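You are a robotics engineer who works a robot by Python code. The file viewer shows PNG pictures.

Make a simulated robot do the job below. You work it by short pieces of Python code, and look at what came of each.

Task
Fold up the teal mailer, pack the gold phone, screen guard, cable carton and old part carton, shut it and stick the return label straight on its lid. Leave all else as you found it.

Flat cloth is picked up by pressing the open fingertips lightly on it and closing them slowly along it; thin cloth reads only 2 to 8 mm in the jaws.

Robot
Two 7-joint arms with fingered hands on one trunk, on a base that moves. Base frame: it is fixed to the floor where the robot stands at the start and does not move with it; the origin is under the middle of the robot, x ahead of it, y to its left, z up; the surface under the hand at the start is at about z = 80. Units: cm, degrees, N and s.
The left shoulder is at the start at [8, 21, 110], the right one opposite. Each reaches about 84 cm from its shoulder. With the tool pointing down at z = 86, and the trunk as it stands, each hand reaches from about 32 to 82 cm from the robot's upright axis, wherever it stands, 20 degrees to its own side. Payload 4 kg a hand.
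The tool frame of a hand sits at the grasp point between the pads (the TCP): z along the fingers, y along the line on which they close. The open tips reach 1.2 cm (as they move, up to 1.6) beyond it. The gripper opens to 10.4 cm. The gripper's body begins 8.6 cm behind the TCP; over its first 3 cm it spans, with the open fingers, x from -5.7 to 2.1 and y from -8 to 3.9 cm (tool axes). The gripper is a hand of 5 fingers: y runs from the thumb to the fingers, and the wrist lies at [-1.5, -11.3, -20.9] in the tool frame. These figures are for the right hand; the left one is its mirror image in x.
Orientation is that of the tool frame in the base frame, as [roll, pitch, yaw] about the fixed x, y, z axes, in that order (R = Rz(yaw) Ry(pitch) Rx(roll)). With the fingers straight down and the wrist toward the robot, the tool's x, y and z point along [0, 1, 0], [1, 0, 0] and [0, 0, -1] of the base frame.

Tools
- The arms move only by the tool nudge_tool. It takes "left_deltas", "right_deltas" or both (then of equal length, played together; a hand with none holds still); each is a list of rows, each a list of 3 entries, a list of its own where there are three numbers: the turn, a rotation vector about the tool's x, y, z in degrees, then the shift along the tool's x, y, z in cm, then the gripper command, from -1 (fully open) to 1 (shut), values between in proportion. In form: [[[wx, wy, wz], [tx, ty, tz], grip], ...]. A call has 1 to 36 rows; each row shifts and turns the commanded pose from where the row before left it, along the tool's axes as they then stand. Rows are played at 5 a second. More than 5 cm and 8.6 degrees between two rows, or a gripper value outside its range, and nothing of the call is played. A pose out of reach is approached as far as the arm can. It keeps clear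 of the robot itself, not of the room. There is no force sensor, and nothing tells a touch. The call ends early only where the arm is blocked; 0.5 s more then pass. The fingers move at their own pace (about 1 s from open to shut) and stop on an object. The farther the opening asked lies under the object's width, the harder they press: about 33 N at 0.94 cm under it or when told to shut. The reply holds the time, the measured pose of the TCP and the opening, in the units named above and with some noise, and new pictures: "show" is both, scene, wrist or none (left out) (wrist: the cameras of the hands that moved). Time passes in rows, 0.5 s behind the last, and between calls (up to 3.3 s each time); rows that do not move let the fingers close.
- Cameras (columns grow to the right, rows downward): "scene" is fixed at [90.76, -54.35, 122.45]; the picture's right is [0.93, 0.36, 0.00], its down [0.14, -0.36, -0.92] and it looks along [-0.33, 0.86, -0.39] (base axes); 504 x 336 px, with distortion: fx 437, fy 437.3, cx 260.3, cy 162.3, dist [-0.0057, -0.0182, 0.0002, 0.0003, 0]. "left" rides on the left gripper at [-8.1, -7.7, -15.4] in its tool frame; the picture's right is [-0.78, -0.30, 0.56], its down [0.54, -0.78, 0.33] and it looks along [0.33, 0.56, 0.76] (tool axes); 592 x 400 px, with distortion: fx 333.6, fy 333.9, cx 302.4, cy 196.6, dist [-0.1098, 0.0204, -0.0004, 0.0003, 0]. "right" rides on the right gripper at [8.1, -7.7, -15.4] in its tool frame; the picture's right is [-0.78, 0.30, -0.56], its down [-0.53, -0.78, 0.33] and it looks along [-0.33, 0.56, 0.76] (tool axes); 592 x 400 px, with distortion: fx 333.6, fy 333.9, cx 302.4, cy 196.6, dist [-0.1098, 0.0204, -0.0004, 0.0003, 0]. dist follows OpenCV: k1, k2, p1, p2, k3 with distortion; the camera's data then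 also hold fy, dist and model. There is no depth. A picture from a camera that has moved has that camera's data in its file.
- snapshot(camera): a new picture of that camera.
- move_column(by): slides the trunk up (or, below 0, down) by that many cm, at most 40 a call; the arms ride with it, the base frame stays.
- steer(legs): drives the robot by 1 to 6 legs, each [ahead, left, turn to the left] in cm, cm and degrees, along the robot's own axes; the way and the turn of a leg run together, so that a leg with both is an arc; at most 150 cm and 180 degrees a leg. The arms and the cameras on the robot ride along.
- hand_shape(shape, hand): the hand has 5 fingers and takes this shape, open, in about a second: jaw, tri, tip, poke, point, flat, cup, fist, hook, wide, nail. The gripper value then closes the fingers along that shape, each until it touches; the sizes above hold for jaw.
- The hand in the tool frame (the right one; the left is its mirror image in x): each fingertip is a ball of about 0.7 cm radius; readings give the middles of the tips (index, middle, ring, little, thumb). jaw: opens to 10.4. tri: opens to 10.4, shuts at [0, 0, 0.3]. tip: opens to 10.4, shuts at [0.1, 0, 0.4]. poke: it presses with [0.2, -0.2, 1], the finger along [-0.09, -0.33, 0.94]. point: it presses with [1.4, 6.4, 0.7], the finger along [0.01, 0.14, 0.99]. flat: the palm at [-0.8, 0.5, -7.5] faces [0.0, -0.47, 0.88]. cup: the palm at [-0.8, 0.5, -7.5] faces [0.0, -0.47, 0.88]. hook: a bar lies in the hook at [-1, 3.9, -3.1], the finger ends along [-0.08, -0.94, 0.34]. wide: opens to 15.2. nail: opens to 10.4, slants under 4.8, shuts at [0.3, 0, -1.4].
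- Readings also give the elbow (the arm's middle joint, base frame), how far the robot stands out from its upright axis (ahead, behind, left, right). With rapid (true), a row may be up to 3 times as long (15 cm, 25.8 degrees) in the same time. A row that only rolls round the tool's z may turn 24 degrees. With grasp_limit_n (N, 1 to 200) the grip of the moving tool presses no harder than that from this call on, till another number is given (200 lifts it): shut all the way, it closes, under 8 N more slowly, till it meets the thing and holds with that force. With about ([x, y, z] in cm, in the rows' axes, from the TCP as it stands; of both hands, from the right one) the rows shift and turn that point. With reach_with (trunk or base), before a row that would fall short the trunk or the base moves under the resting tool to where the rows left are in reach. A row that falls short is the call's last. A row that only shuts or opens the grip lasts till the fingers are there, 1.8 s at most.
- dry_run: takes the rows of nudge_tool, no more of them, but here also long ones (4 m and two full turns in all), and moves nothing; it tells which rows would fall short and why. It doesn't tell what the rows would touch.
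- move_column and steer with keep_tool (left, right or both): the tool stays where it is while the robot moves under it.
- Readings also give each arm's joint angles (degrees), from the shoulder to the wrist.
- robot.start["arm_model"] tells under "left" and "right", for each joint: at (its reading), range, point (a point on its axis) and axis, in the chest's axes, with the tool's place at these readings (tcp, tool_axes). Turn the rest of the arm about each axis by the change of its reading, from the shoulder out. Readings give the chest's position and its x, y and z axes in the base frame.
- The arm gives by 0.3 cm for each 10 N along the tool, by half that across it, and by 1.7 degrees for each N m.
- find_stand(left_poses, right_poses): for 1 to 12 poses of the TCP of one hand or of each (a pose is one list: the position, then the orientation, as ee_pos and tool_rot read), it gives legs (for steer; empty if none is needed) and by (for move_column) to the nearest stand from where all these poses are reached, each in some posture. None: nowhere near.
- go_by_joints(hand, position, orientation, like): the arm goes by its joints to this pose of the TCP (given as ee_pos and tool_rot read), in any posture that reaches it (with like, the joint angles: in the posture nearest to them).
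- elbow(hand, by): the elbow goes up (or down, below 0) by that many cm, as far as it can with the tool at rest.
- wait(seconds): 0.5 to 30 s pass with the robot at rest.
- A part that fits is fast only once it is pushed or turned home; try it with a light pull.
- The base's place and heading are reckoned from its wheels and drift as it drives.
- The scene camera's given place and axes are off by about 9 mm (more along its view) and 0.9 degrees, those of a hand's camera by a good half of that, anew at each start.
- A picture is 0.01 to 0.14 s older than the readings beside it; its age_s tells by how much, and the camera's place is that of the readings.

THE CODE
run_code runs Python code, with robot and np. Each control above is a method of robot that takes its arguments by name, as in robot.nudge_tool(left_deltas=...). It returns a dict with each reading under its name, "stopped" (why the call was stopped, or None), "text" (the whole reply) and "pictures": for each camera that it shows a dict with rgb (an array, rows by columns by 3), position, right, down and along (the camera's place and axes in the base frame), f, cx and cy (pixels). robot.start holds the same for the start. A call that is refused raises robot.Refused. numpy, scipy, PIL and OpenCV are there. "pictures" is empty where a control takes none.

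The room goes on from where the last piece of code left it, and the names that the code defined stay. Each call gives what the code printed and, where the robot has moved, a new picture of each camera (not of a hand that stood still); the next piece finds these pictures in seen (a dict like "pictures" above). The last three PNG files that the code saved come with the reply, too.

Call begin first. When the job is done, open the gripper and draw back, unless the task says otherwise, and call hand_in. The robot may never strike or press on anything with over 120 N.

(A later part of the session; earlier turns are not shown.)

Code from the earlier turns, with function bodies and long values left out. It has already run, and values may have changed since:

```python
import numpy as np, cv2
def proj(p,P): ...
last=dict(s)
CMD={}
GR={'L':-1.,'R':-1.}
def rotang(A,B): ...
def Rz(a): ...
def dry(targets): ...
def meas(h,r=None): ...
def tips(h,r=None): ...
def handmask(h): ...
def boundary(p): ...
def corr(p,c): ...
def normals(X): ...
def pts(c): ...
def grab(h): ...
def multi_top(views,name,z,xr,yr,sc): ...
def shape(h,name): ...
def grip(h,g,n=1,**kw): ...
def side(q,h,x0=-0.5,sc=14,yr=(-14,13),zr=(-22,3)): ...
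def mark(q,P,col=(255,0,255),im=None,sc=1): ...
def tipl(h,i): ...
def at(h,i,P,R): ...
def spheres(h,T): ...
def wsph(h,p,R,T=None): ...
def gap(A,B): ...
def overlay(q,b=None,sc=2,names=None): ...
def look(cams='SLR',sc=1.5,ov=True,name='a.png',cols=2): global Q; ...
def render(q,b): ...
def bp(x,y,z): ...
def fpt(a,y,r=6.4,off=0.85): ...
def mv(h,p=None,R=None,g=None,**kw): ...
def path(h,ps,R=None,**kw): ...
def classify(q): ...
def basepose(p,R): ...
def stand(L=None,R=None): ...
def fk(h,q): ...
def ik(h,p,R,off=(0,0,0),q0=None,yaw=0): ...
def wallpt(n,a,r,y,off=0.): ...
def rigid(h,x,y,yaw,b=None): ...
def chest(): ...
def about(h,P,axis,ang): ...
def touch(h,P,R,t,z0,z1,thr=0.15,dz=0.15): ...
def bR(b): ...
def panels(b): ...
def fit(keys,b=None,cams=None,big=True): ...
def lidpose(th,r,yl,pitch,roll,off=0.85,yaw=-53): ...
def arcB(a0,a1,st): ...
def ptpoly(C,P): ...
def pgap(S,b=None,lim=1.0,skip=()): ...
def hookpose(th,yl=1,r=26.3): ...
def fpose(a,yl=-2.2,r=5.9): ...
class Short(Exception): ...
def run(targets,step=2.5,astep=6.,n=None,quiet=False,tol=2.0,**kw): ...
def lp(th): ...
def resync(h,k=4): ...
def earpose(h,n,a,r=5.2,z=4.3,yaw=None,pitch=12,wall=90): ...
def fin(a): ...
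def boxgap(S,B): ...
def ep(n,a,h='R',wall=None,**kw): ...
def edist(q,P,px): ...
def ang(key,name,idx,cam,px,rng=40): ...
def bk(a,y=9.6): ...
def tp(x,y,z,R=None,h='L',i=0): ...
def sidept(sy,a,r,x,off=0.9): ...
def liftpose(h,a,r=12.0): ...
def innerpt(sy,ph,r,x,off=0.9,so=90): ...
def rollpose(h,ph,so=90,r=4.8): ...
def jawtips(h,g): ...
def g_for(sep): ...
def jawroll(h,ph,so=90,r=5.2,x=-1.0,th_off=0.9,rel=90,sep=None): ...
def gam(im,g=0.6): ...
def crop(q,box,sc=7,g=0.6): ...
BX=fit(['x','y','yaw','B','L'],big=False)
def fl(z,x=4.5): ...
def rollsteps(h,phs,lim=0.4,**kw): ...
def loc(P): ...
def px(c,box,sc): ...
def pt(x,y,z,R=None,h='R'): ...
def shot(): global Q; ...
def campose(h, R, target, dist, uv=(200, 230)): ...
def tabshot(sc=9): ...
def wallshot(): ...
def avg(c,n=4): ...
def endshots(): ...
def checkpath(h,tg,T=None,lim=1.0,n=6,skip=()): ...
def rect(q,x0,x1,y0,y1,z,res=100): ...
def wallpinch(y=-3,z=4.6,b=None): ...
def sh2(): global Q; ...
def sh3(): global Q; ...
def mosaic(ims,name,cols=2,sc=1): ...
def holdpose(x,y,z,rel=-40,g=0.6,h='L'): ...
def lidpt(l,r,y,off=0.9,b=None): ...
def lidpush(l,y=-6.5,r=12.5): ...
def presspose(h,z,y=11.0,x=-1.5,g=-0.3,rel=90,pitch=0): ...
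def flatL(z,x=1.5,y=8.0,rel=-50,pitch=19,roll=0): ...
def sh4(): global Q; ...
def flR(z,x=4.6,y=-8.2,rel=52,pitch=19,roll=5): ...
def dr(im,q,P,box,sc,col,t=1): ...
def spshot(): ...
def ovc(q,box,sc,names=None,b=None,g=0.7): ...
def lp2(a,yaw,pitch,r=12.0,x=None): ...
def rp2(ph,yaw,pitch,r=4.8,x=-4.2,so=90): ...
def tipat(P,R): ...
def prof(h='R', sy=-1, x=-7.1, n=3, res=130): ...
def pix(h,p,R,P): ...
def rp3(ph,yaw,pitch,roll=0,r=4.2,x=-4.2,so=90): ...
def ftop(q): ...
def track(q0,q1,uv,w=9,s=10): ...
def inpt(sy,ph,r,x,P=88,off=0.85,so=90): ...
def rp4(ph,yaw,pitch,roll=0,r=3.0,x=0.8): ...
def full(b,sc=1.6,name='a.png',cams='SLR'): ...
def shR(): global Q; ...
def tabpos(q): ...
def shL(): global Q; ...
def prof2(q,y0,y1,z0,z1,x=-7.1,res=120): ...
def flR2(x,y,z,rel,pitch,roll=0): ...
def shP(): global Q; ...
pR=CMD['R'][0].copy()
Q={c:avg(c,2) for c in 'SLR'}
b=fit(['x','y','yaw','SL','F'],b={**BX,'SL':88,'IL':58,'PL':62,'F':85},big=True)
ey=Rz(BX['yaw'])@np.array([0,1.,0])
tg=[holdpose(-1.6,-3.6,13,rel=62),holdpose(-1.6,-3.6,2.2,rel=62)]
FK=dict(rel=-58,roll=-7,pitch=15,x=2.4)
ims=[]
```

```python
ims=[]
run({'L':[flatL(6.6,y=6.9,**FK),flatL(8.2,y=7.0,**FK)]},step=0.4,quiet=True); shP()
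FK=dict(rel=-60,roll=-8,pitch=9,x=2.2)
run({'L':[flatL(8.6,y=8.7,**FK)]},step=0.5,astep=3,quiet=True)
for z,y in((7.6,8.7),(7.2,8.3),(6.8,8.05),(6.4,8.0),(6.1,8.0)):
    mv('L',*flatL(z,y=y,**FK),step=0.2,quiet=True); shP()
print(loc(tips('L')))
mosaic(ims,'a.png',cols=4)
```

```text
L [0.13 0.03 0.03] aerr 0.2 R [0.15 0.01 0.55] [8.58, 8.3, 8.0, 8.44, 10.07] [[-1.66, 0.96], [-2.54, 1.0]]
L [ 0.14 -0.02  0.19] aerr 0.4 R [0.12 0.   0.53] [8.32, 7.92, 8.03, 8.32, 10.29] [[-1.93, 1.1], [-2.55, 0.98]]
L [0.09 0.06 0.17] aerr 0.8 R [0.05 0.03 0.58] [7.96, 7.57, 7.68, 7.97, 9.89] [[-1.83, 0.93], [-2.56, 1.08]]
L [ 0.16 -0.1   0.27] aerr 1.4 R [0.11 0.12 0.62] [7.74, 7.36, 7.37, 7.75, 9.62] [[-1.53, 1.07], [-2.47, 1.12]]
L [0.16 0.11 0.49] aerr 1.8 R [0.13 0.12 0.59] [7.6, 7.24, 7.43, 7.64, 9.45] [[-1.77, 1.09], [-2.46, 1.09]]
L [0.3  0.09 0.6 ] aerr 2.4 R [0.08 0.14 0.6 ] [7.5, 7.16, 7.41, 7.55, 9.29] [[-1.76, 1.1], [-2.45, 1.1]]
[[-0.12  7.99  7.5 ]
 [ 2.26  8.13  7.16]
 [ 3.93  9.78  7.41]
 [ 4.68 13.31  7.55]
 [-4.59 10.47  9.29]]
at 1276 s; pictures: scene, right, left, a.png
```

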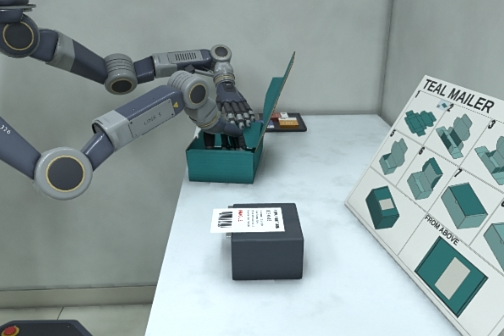

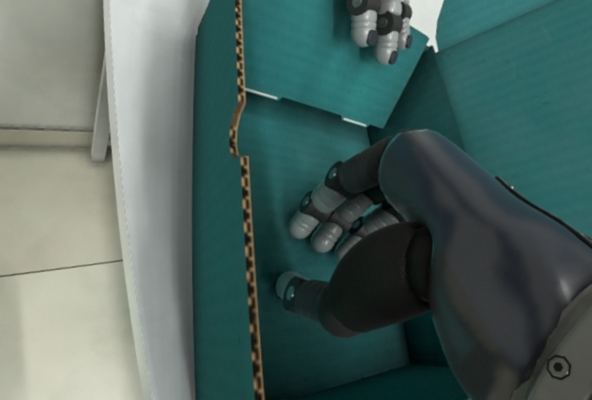

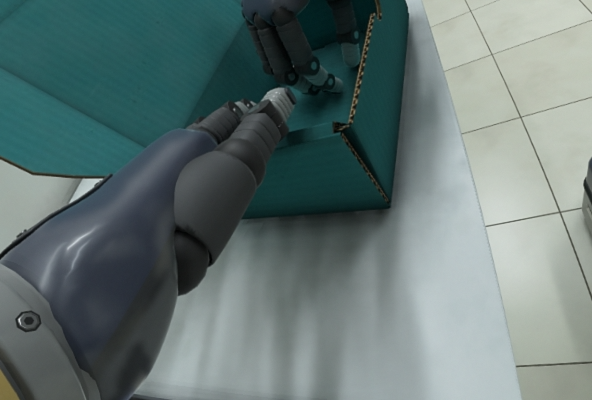

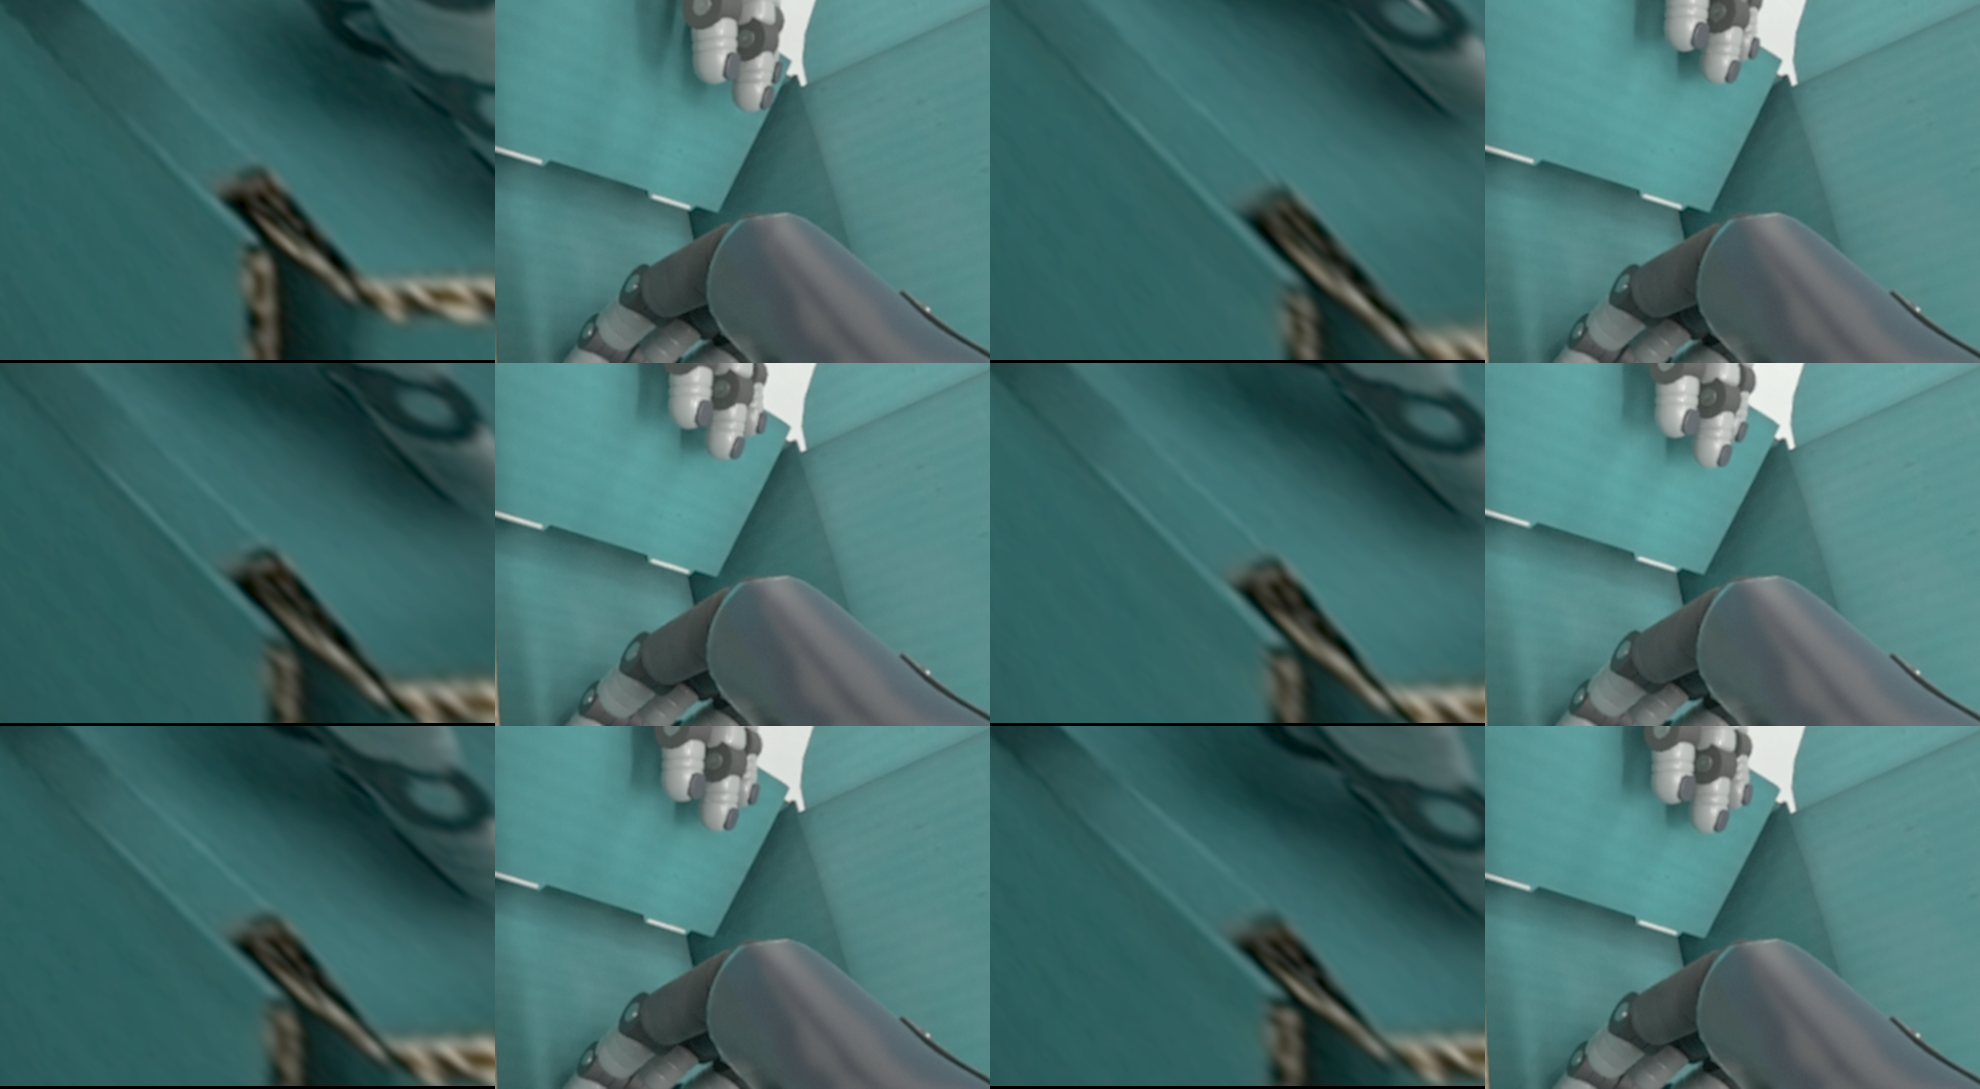

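```python
run({'L':[flatL(8.5,y=8.2,**FK),flatL(15,y=9,**FK)]},step=1.0,quiet=True)
shape('L','jaw')
Q={c:avg(c,2) for c in 'SLR'}
b=fit(['x','y','yaw','B'],b={**BX,'SL':87,'IL':72,'PL':62,'F':85},big=True); BX.update(b)
ex=Rz(BX['yaw'])@np.array([1.,0,0]); ey=Rz(BX['yaw'])@np.array([0,1.,0])
SR_=wsph('R',*meas('R'))
p,R,g=jawroll('L',118,so=86,r=3.8,x=-0.3); tg=[(p+[0,0,7],R,g),(p,R,g)]
for ph in (118,135,150,180):
    p,R,g=jawroll('L',ph,r=3.8,x=-0.3); S=wsph('L',p,R,jawtips('L',g)); print(ph,gap(S,SR_),pgap(S,skip=('IL','PL','SL','FL','BL')),ik('L',p,R))
checkpath('L',tg); print(dry({'L':tg}))
```

```text
fit 3519 {'x': 57.6, 'y': 16.4, 'yaw': -8.4, 'B': 84.0}
118 (np.float64(3.4), (24, 9)) {} (0.0, [28, 78, -50, 28, 86, -103, -98], [32.0, 36.0, 104.0], [62.0, 37.0, 108.0])
135 (np.float64(3.4), (24, 16)) {} (0.0, [28, 77, -50, 27, 86, -102, -99], [32.0, 35.0, 104.0], [62.0, 37.0, 107.0])
150 (np.float64(3.4), (24, 17)) {} (0.0, [27, 76, -50, 26, 85, -102, -101], [32.0, 35.0, 103.0], [62.0, 38.0, 106.0])
180 (np.float64(4.2), (24, 18)) {} (0.0, [27, 76, -50, 22, 85, -101, -104], [32.0, 35.0, 104.0], [62.0, 38.0, 105.0])
{} minz 90.5 disp 40.0 tray 7.5 other 5.3 (0.0, [27, 85, -48, 27, 88, -109, -94], [33.0, 36.0, 108.0], [62.0, 38.0, 116.0])
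{} minz 86.5 disp 39.2 tray 9.1 other 2.7 (0.0, [28, 78, -50, 27, 86, -104, -99], [32.0, 36.0, 104.0], [62.0, 38.0, 109.0])
every row is in reach
left fingertips at the last pose, as now bent (base frame): [[43.7, 42.6, 87.4], [45.4, 43.1, 87.2], [47.1, 43.3, 87.7], [48.5, 44.1, 89.7], [40.5, 53.7, 87.3]]
at 1280 s; pictures: scene, left
```

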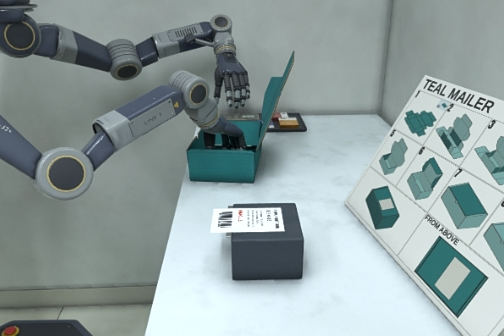

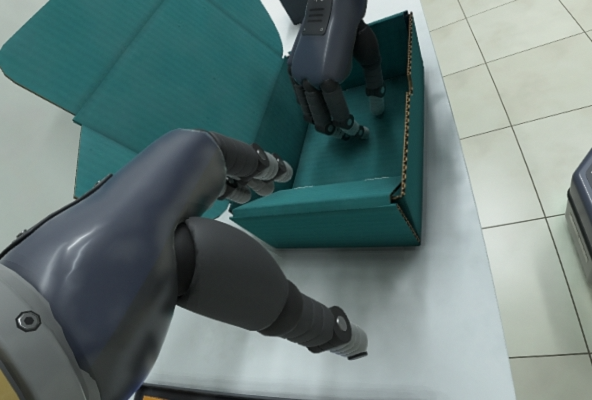

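```python
p,R,g=jawroll('L',118,so=86,r=2.6,x=-0.3,sep=5.6); tg=[(p+[0,0,7],R,g),(p,R,g)]
run({'L':tg},step=1.5,quiet=True)
ims=[]
def shJ():
    global Q
    Q={c:avg(c,2) for c in 'LR'}
    u=proj(Q['L'],bp(-7.1,11.3,7.6))[0].astype(int)
    ims.extend([crop(Q['L'],(u[0]-40,u[1]-30,u[0]+30,u[1]+30),7),crop(Q['R'],(225,0,425,170),2.46)])
    print('L',np.round((meas('L')[0]-CMD['L'][0])@Rz(BX['yaw']),2),'aerr %.1f'%rotang(meas('L')[1],CMD['L'][1]),'open',last['left_opening'],'g %.2f'%GR['L'],'R',np.round((meas('R')[0]-CMD['R'][0])@Rz(BX['yaw']),2),loc(tips('L'))[[0,1,4],1:].tolist())
for ph,r_ in((130,2.6),(140,2.9),(149,3.4),(157,3.9)):
    mv('L',*jawroll('L',ph,r=r_,x=-0.3,th_off=0.75),step=0.3,n=3,quiet=True); shJ()
mosaic(ims,'a.png',cols=4)
```

```text
L [ 0.12  0.24 -0.01] aerr 0.4 open 2.39 g 0.53 R [0.06 0.14 0.55] [[9.23, 6.91], [8.75, 7.01], [11.67, 7.08]]
L [ 0.1  -0.02 -0.04] aerr 0.4 open 2.34 g 0.53 R [0.1  0.09 0.55] [[8.37, 5.99], [8.34, 6.09], [12.24, 6.11]]
L [ 0.11  0.01 -0.03] aerr 0.3 open 2.37 g 0.53 R [ 0.15 -0.08  0.61] [[8.41, 5.14], [8.38, 5.24], [12.28, 5.26]]
L [ 0.15 -0.01 -0.  ] aerr 0.3 open 2.21 g 0.56 R [ 0.14 -0.1   0.61] [[8.47, 4.34], [8.44, 4.44], [12.34, 4.46]]
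at 1288 s; pictures: scene, left, a.png
```

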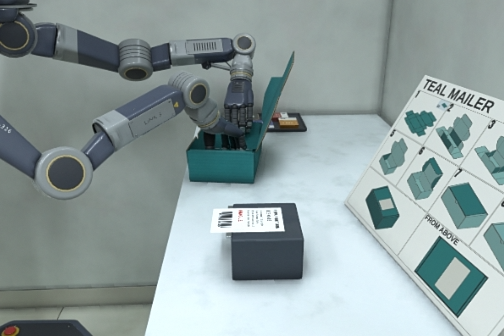

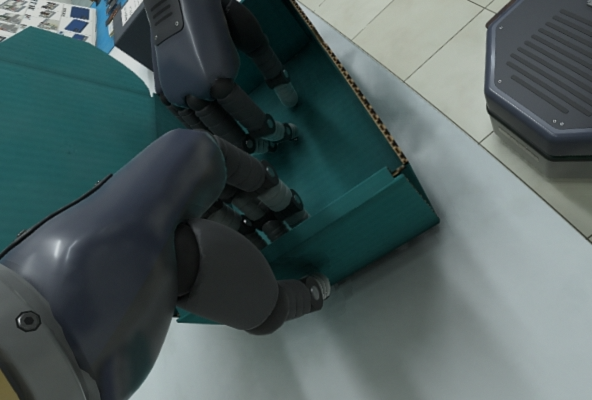

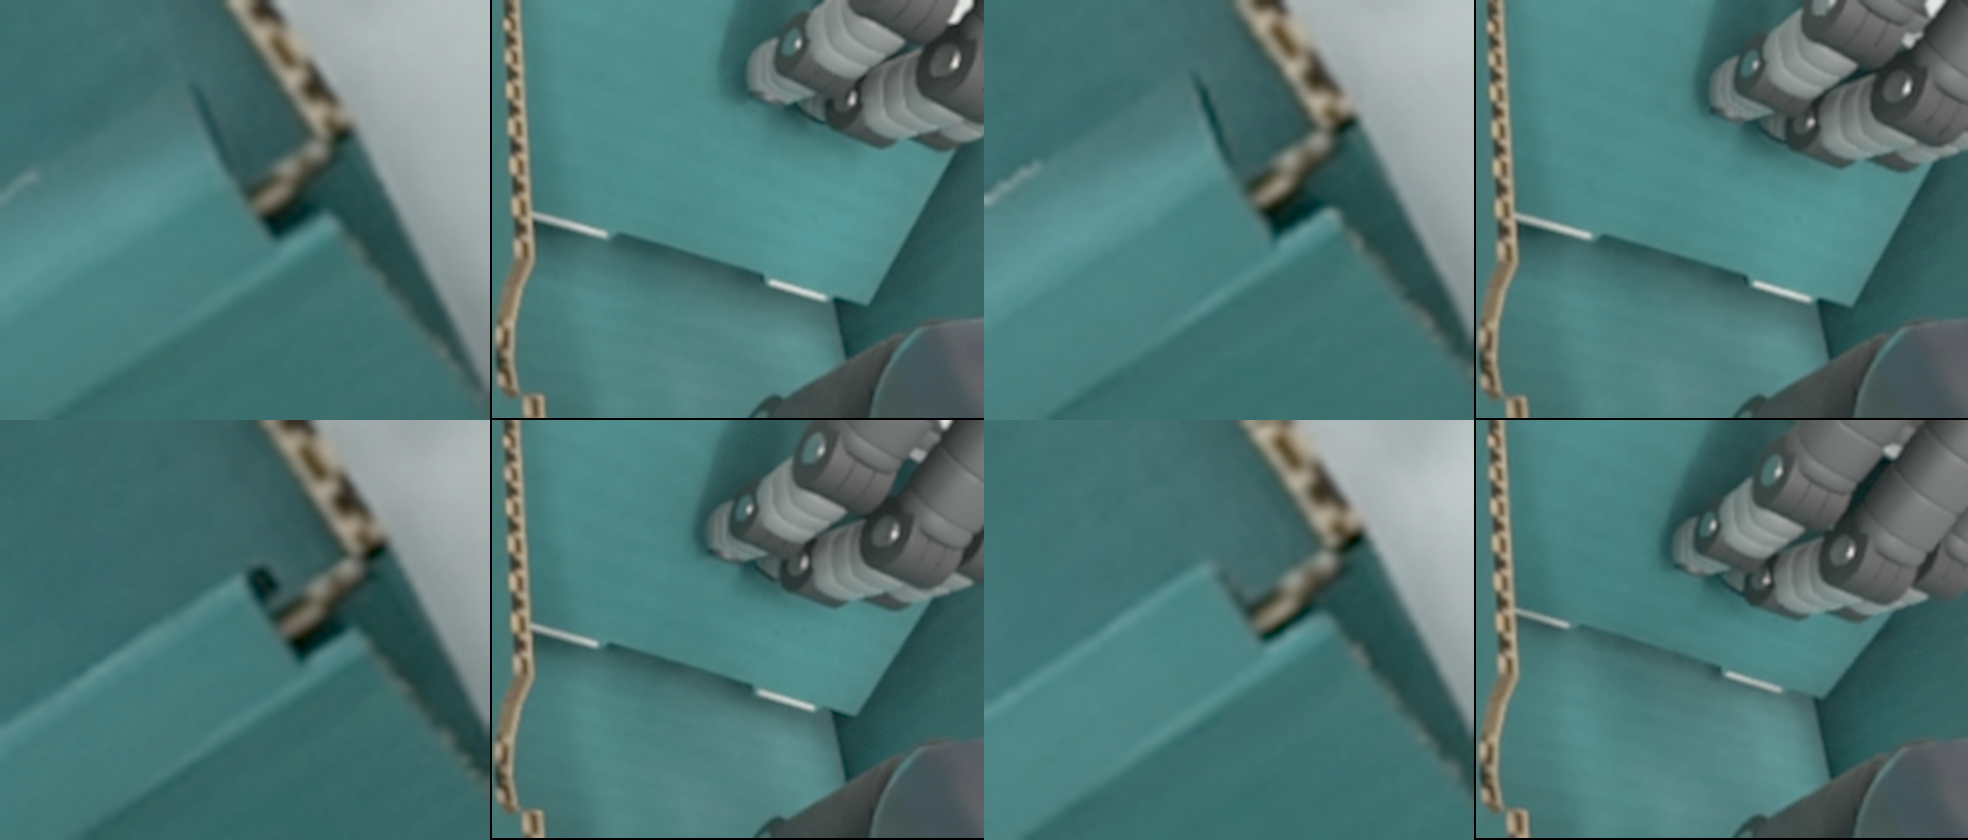

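```python
ims=[]
for ph,r_ in((161,4.4),(164,4.9),(167,5.3),(169,5.6)):
    mv('L',*jawroll('L',ph,r=r_,x=-0.3,th_off=0.75),step=0.15,n=3,quiet=True); shJ()
    if (meas('L')[0]-CMD['L'][0])[2]>0.55: break
mosaic(ims,'a.png',cols=4)
```

```text
L [ 0.24  0.08 -0.03] aerr 0.3 open 2.22 g 0.58 R [ 0.14 -0.1   0.61] [[8.68, 3.81], [8.62, 3.74], [12.46, 3.78]]
L [ 0.12 -0.17  0.07] aerr 0.4 open 2.04 g 0.59 R [ 0.14 -0.11  0.63] [[8.44, 3.17], [8.4, 3.22], [12.12, 3.33]]
L [ 0.34 -0.1   0.04] aerr 0.3 open 1.98 g 0.62 R [ 0.17 -0.06  0.61] [[8.8, 2.63], [8.69, 2.62], [12.26, 2.79]]
L [ 0.13 -0.06  0.11] aerr 0.4 open 1.8 g 0.64 R [ 0.07 -0.12  0.57] [[8.76, 2.31], [8.79, 2.32], [12.25, 2.45]]
at 1293 s; pictures: scene, left, a.png
```

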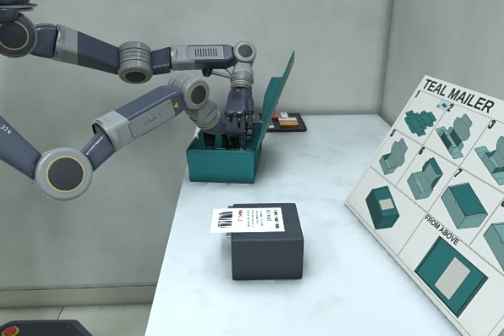

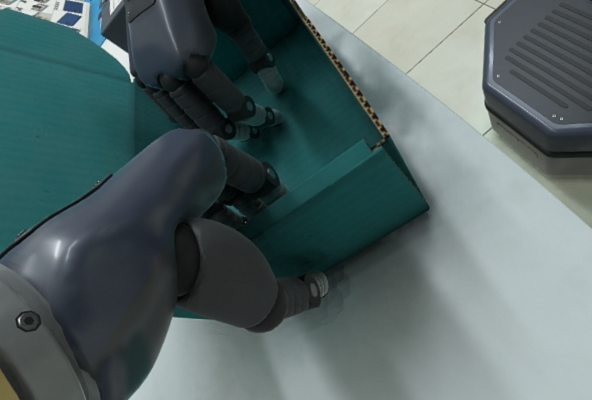

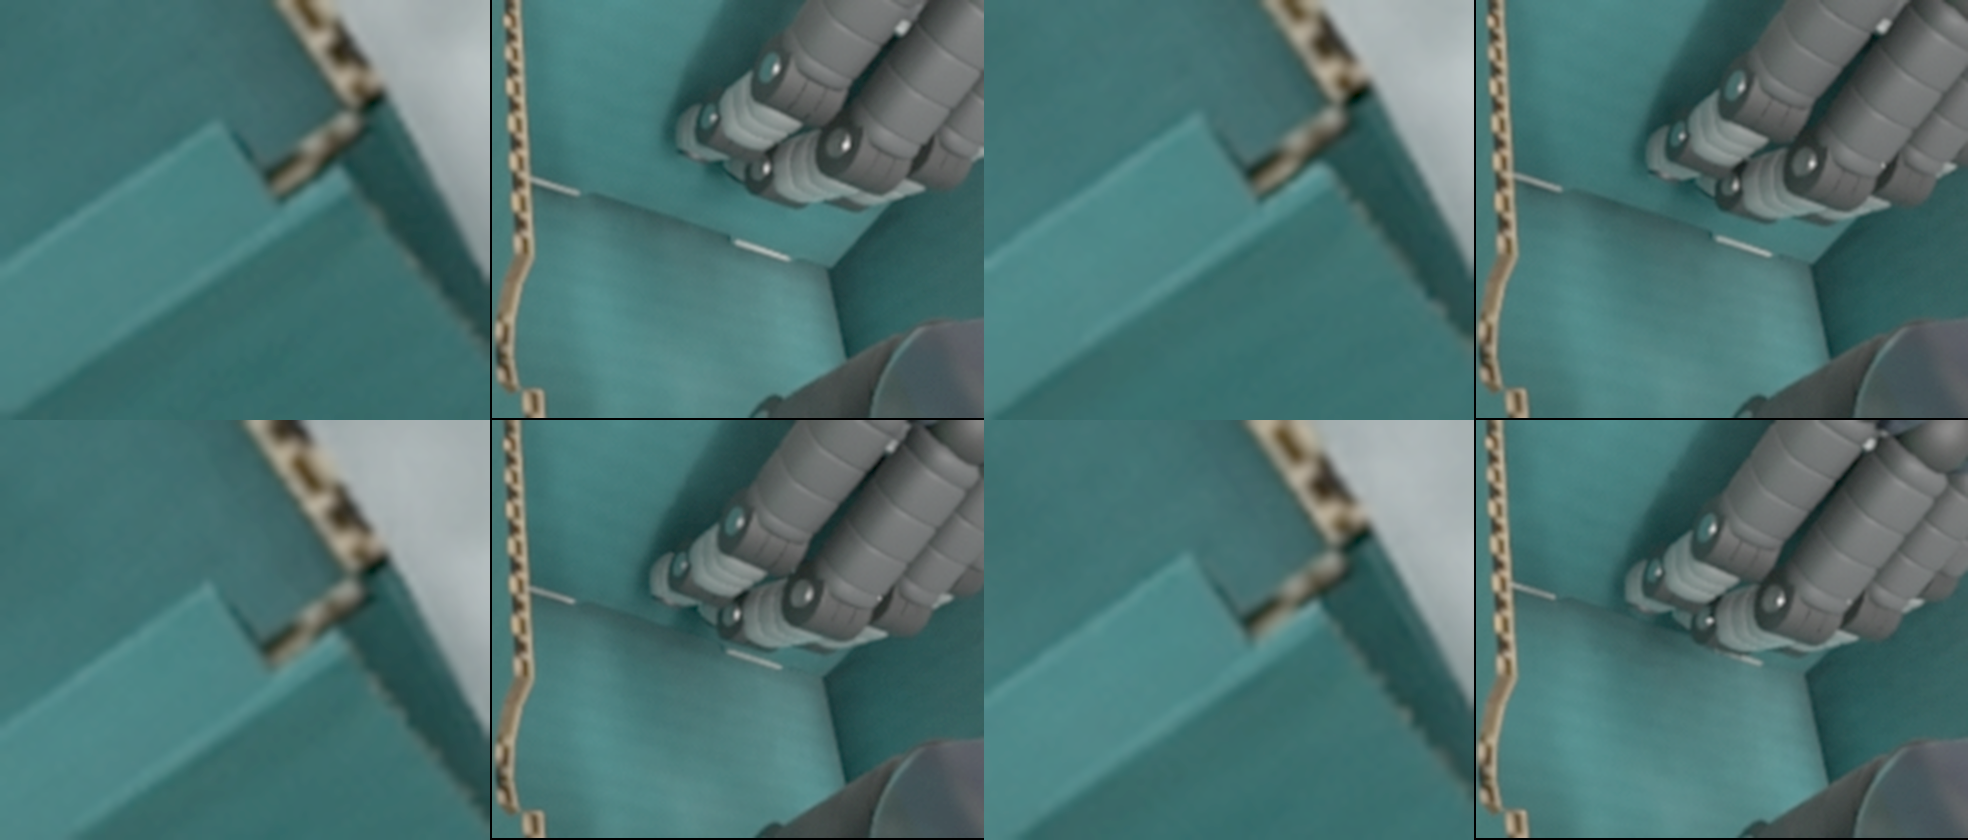

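```python
ims=[]
mv('L',*jawroll('L',174,r=5.0,x=-0.3,th_off=0.75),step=0.2,n=3,quiet=True); shJ()
p,R,g=jawroll('L',181,r=4.7,x=-0.3,th_off=0.8); mv('L',p,R,0.9,step=0.2,n=4,quiet=True); grip('L',1.0,n=3); shJ()
mv('L',CMD['L'][0]+[0,0,-0.7],step=0.15,quiet=True); shJ()
mv('L',CMD['L'][0]+[0,0,-0.5],step=0.15,quiet=True); shJ()
mosaic(ims,'a.png',cols=4)
```

```text
L [0.19 0.06 0.  ] aerr 0.4 open 1.29 g 0.74 R [ 0.03 -0.09  0.56] [[9.32, 2.72], [9.36, 2.71], [12.35, 2.74]]
L [ 0.11  0.01 -0.09] aerr 0.5 open 0.64 g 1.00 R [0.14 0.18 0.66] [[10.08, 2.76], [9.87, 2.79], [11.62, 2.84]]
L [ 0.15 -0.04  0.35] aerr 0.6 open 0.65 g 1.00 R [0.18 0.16 0.54] [[10.03, 2.51], [9.83, 2.53], [11.76, 2.61]]
L [ 0.15 -0.03  0.8 ] aerr 0.7 open 0.67 g 1.00 R [ 0.07 -0.09  0.61] [[10.04, 2.46], [9.98, 2.46], [11.62, 2.6]]
at 1300 s; pictures: scene, left, a.png
```

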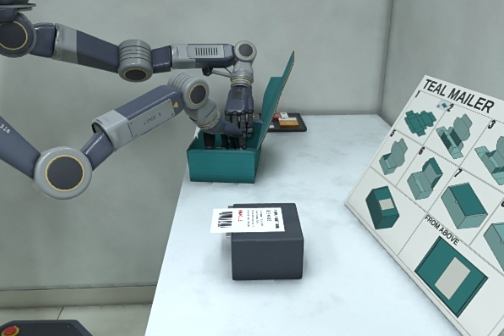

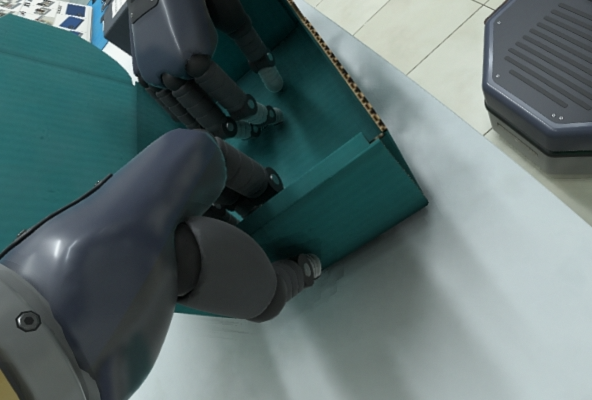

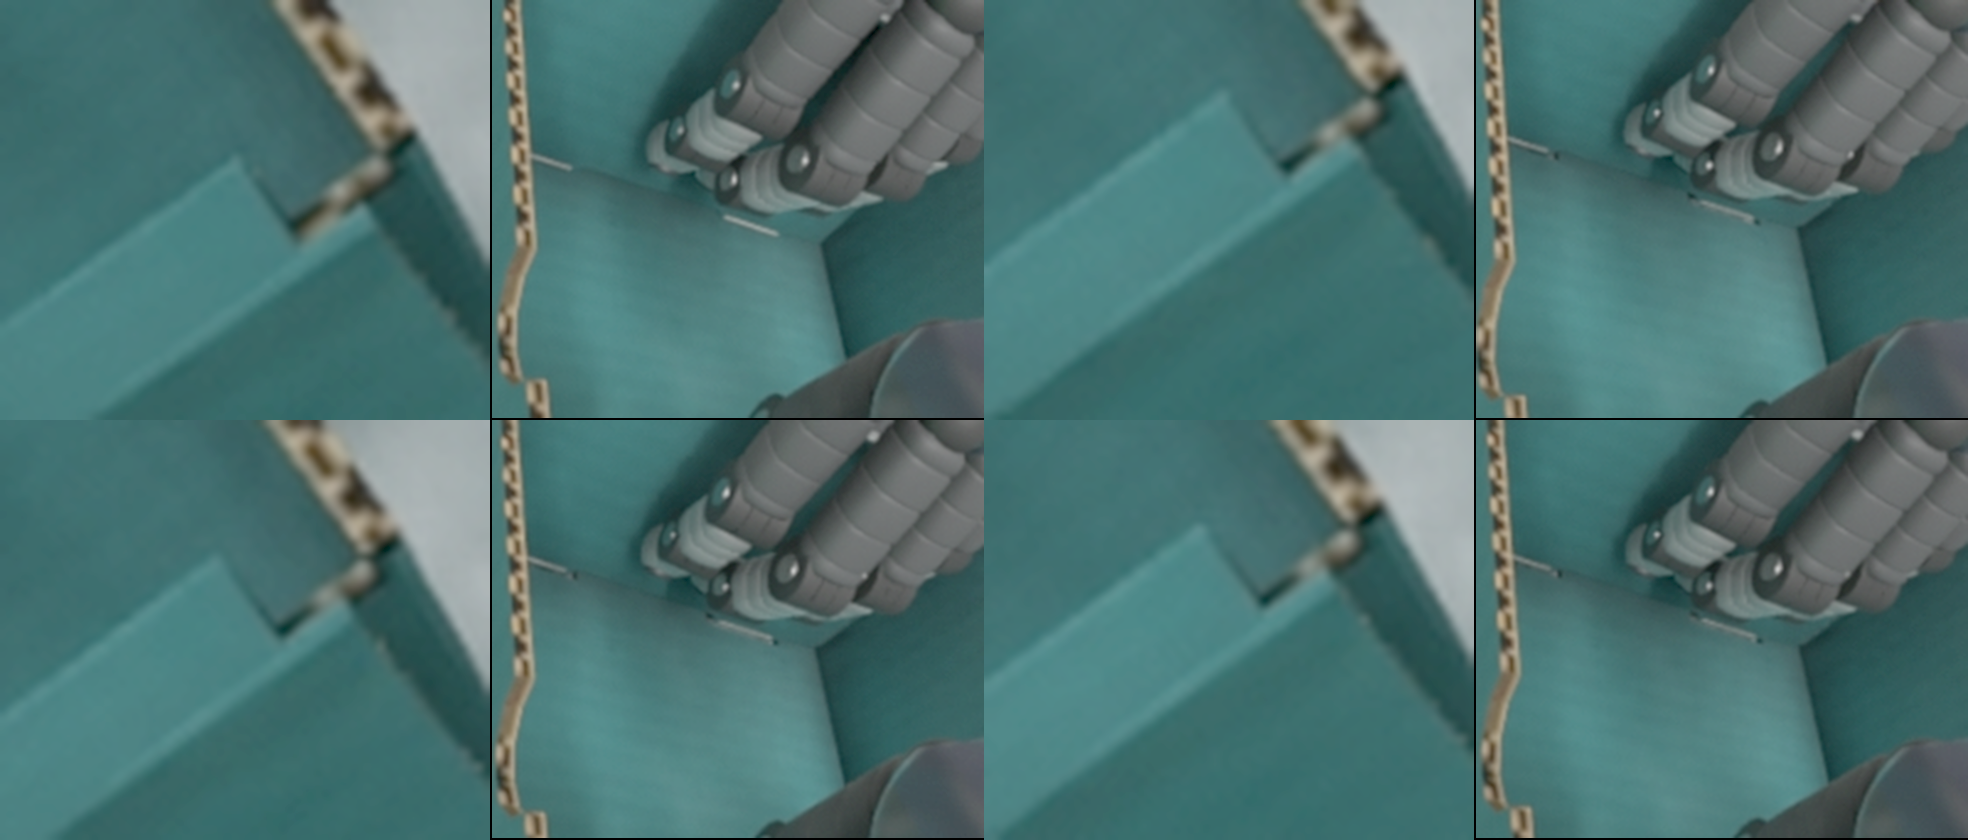

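```python
ims=[]
def shT():
    global Q
    Q={c:avg(c,3) for c in 'LR'}
    ims.append(crop(Q['R'],(230,40,370,110),6.5))
    print('L',np.round((meas('L')[0]-CMD['L'][0])@Rz(BX['yaw']),2),'open',last['left_opening'],'g %.2f'%GR['L'],loc(tips('L'))[[0,1,4],1:].tolist())
shT()
grip('L',1.0,n=3,grasp_limit_n=15); shT()
grip('L',1.0,n=3,grasp_limit_n=6); shT()
grip('L',0.78,n=4); shT()
mosaic(ims,'a.png',cols=2)
```

```text
L [ 0.15 -0.03  0.8 ] open 0.67 g 1.00 [[10.04, 2.46], [9.98, 2.46], [11.62, 2.6]]
L [ 0.22 -0.09  0.74] open 0.77 g 1.00 [[9.88, 2.43], [9.84, 2.46], [11.66, 2.45]]
L [ 0.16 -0.03  0.36] open 0.78 g 1.00 [[9.88, 1.91], [9.9, 2.07], [11.92, 2.1]]
L [ 0.21  0.11 -0.07] open 1.12 g 0.78 [[9.79, 1.53], [9.87, 1.58], [12.23, 1.6]]
at 1303 s; pictures: scene, left, a.png
```

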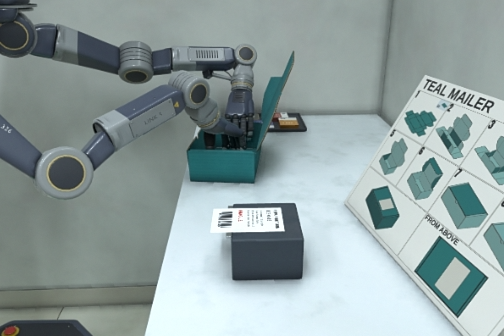

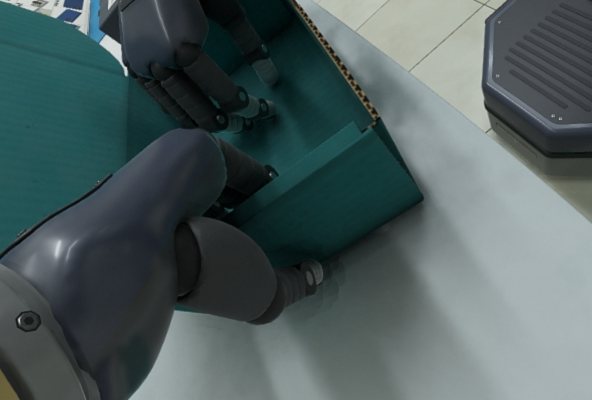

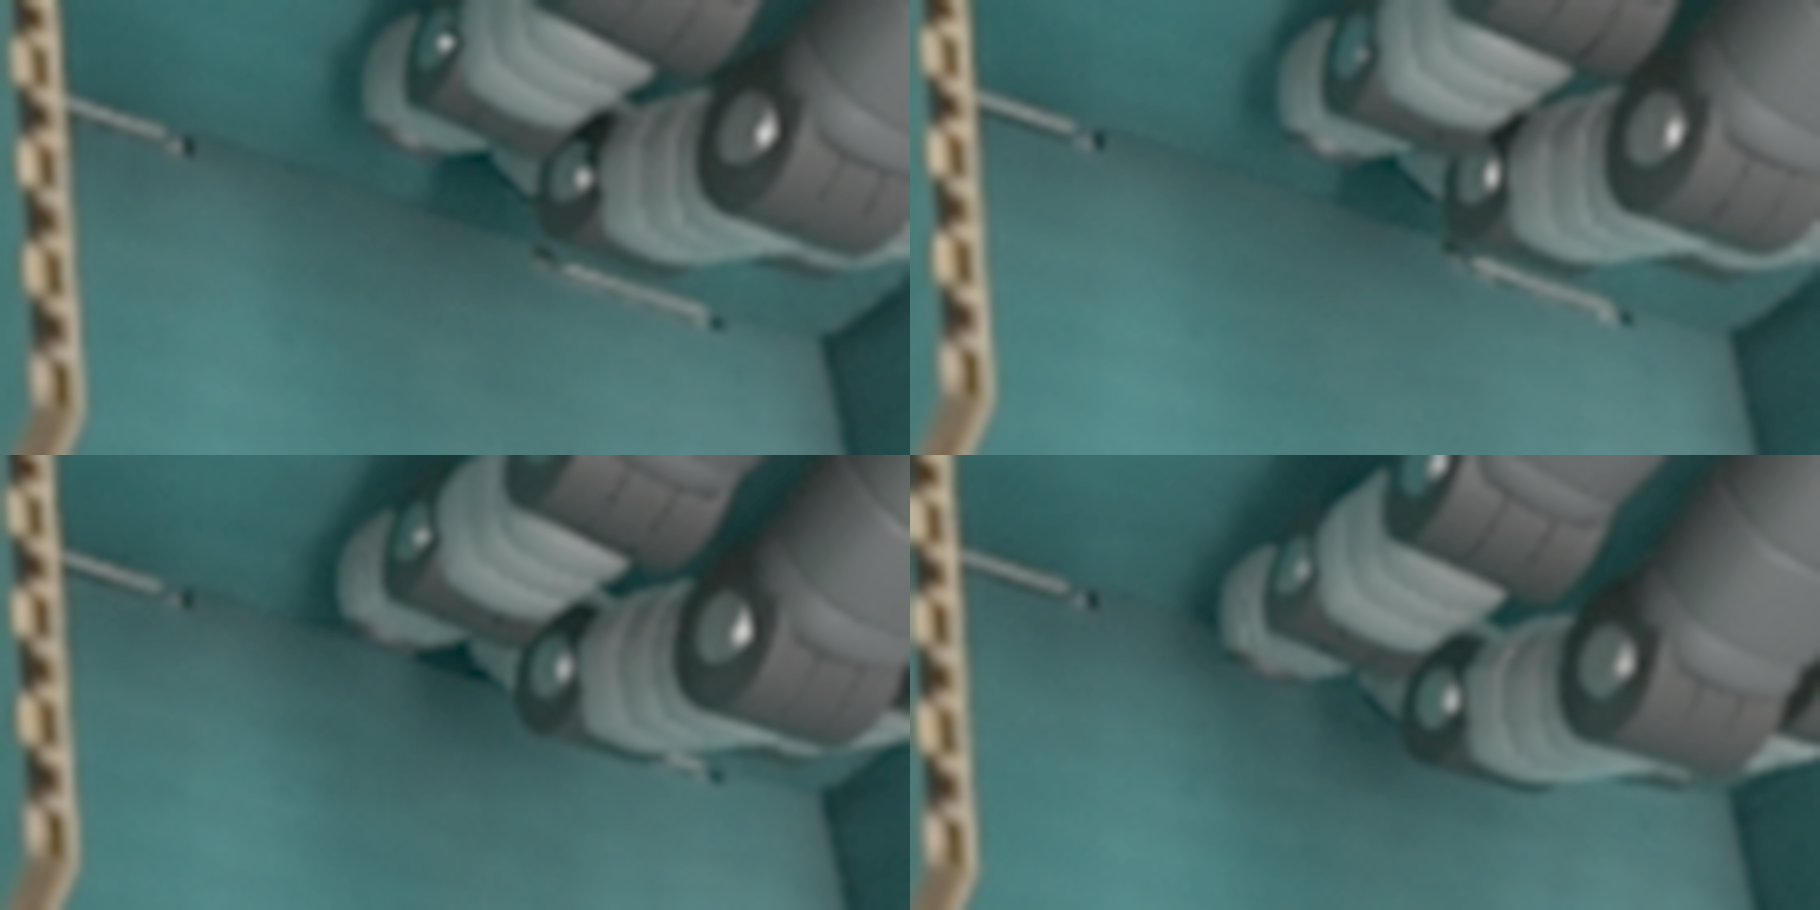

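```python
ims=[]
grip('L',0.62,n=4,grasp_limit_n=200); shT()
grip('L',0.45,n=4); shT()
u=proj(Q['L'],bp(-7.1,11.3,7.6))[0].astype(int); ims.append(crop(Q['L'],(u[0]-40,u[1]-30,u[0]+30,u[1]+30),7))
mosaic(ims,'a.png',cols=2)
```

```text
L [0.16 0.02 0.03] open 2.05 g 0.62 [[9.31, 1.58], [9.38, 1.58], [12.71, 1.74]]
L [0.17 0.01 0.02] open 2.89 g 0.45 [[8.86, 1.56], [8.88, 1.6], [13.24, 1.72]]
at 1306 s; pictures: scene, left, a.png
```

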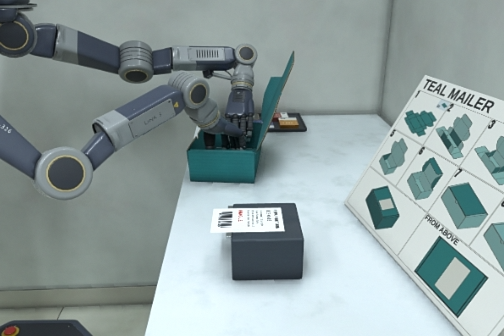

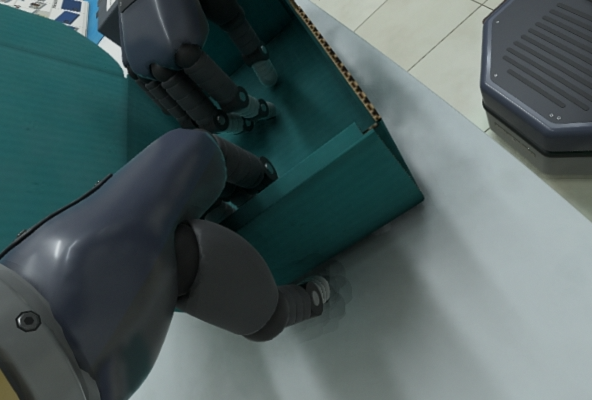

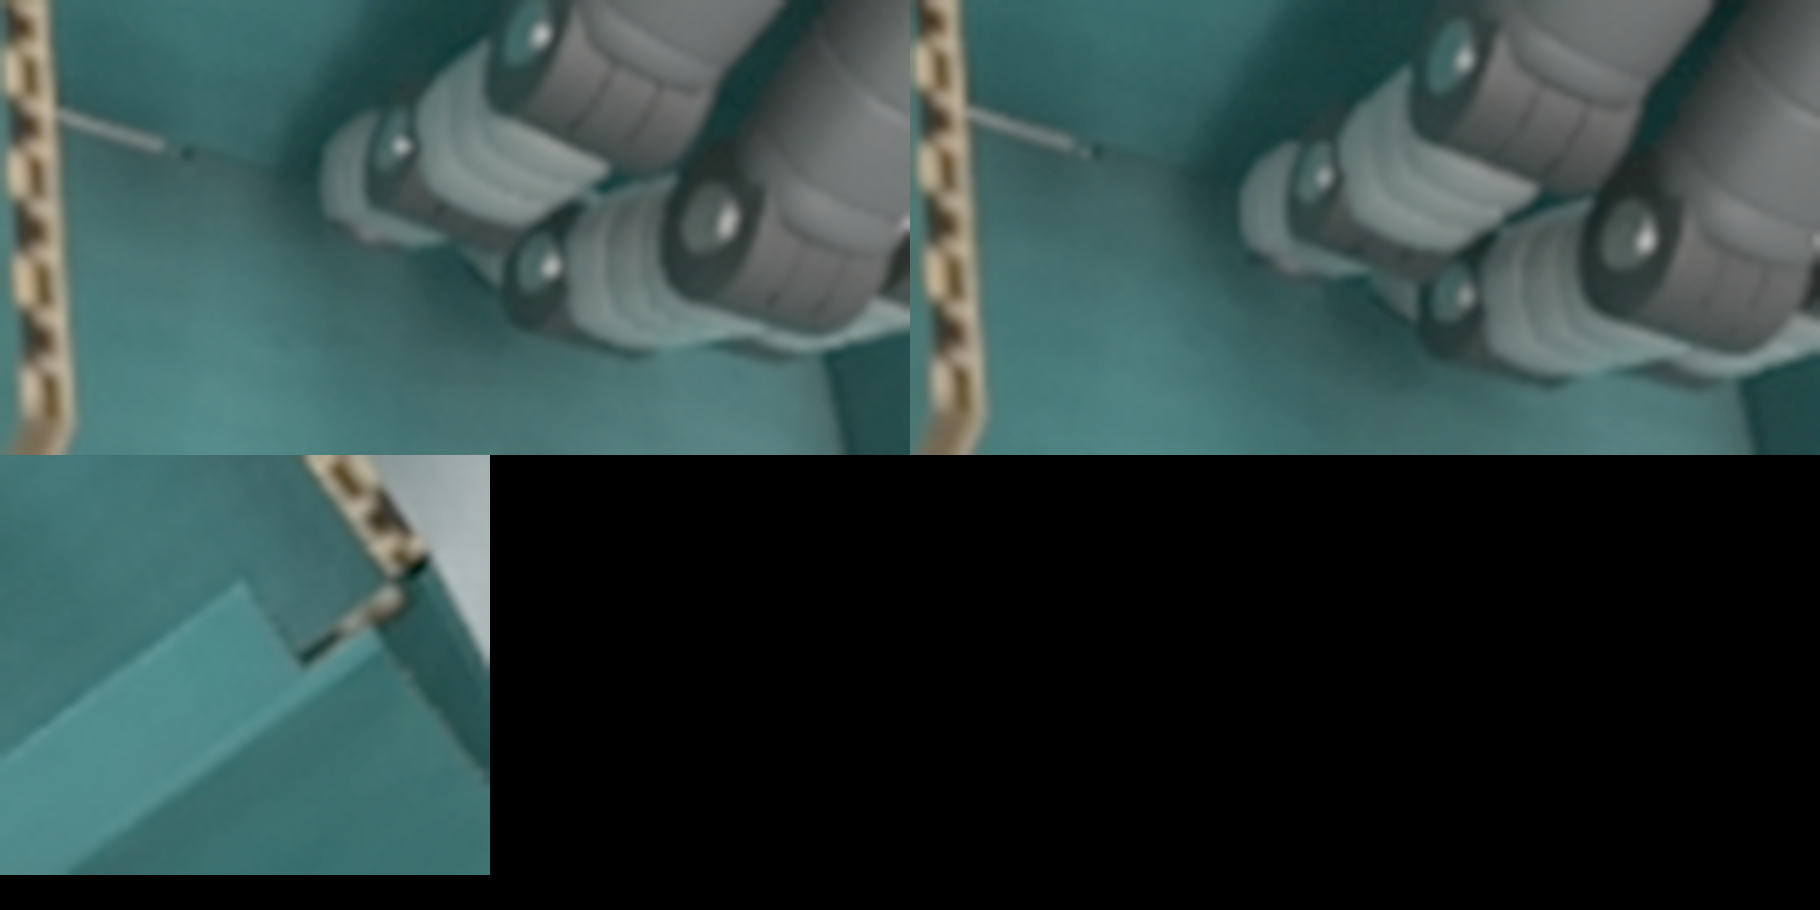

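```python
ims=[]
grip('L',0.2,n=2); mv('L',CMD['L'][0]+[0,0,12],step=1.5,quiet=True); shT()
BX.update(SL=90,PL=82,IL=98)
shape('L','flat'); grip('L',1.0,n=2)
FK=dict(rel=-60,roll=-8,pitch=11,x=2.2)
checkpath('L',[flatL(12,y=8.2,**FK),flatL(8.2,y=8.2,**FK)])
run({'L':[flatL(12,y=8.2,**FK),flatL(8.2,y=8.2,**FK)]},step=1.5,quiet=True)
for z,y in((7.2,8.1),(6.6,7.95),(6.1,7.85),(5.7,7.8)):
    mv('L',*flatL(z,y=y,**FK),step=0.2,quiet=True); shT()
ims.append(prof2(Q['L'],8.5,14,5.5,9.5,res=110))
mosaic(ims,'a.png',cols=2)
```

```text
L [-0.06 -0.02 -0.08] open 4.23 g 0.20 [[8.2, 13.53], [8.15, 13.55], [13.92, 13.57]]
{} minz 91.0 disp 38.2 tray 10.3 other 4.8 (0.0, [44, 70, -44, 39, 92, -99, -76], [26.0, 41.0, 100.0], [55.0, 49.0, 106.0])
{'PL': (-0.1, 'rg5'), 'IL': (-0.1, 'rg5'), 'BL': (0.1, 'rg5'), 'SL': (0.4, 'rg4')} minz 87.2 disp 43.8 tray 6.8 other 7.0 (0.0, [44, 68, -45, 36, 91, -96, -80], [26.0, 41.0, 99.0], [55.0, 49.0, 102.0])
L [ 0.07 -0.02  0.14] open 9.64 g 1.00 [[7.97, 8.05], [8.03, 7.51], [10.52, 9.68]]
L [ 0.11 -0.23  0.51] open 9.64 g 1.00 [[7.62, 7.92], [7.67, 7.41], [10.19, 9.47]]
L [ 0.2  -0.11  0.76] open 9.64 g 1.00 [[7.72, 7.79], [7.76, 7.3], [10.3, 9.28]]
L [ 0.27 -0.27  0.93] open 9.64 g 1.00 [[7.51, 7.63], [7.54, 7.17], [10.1, 9.06]]
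at 1328 s; pictures: scene, left, a.png
```

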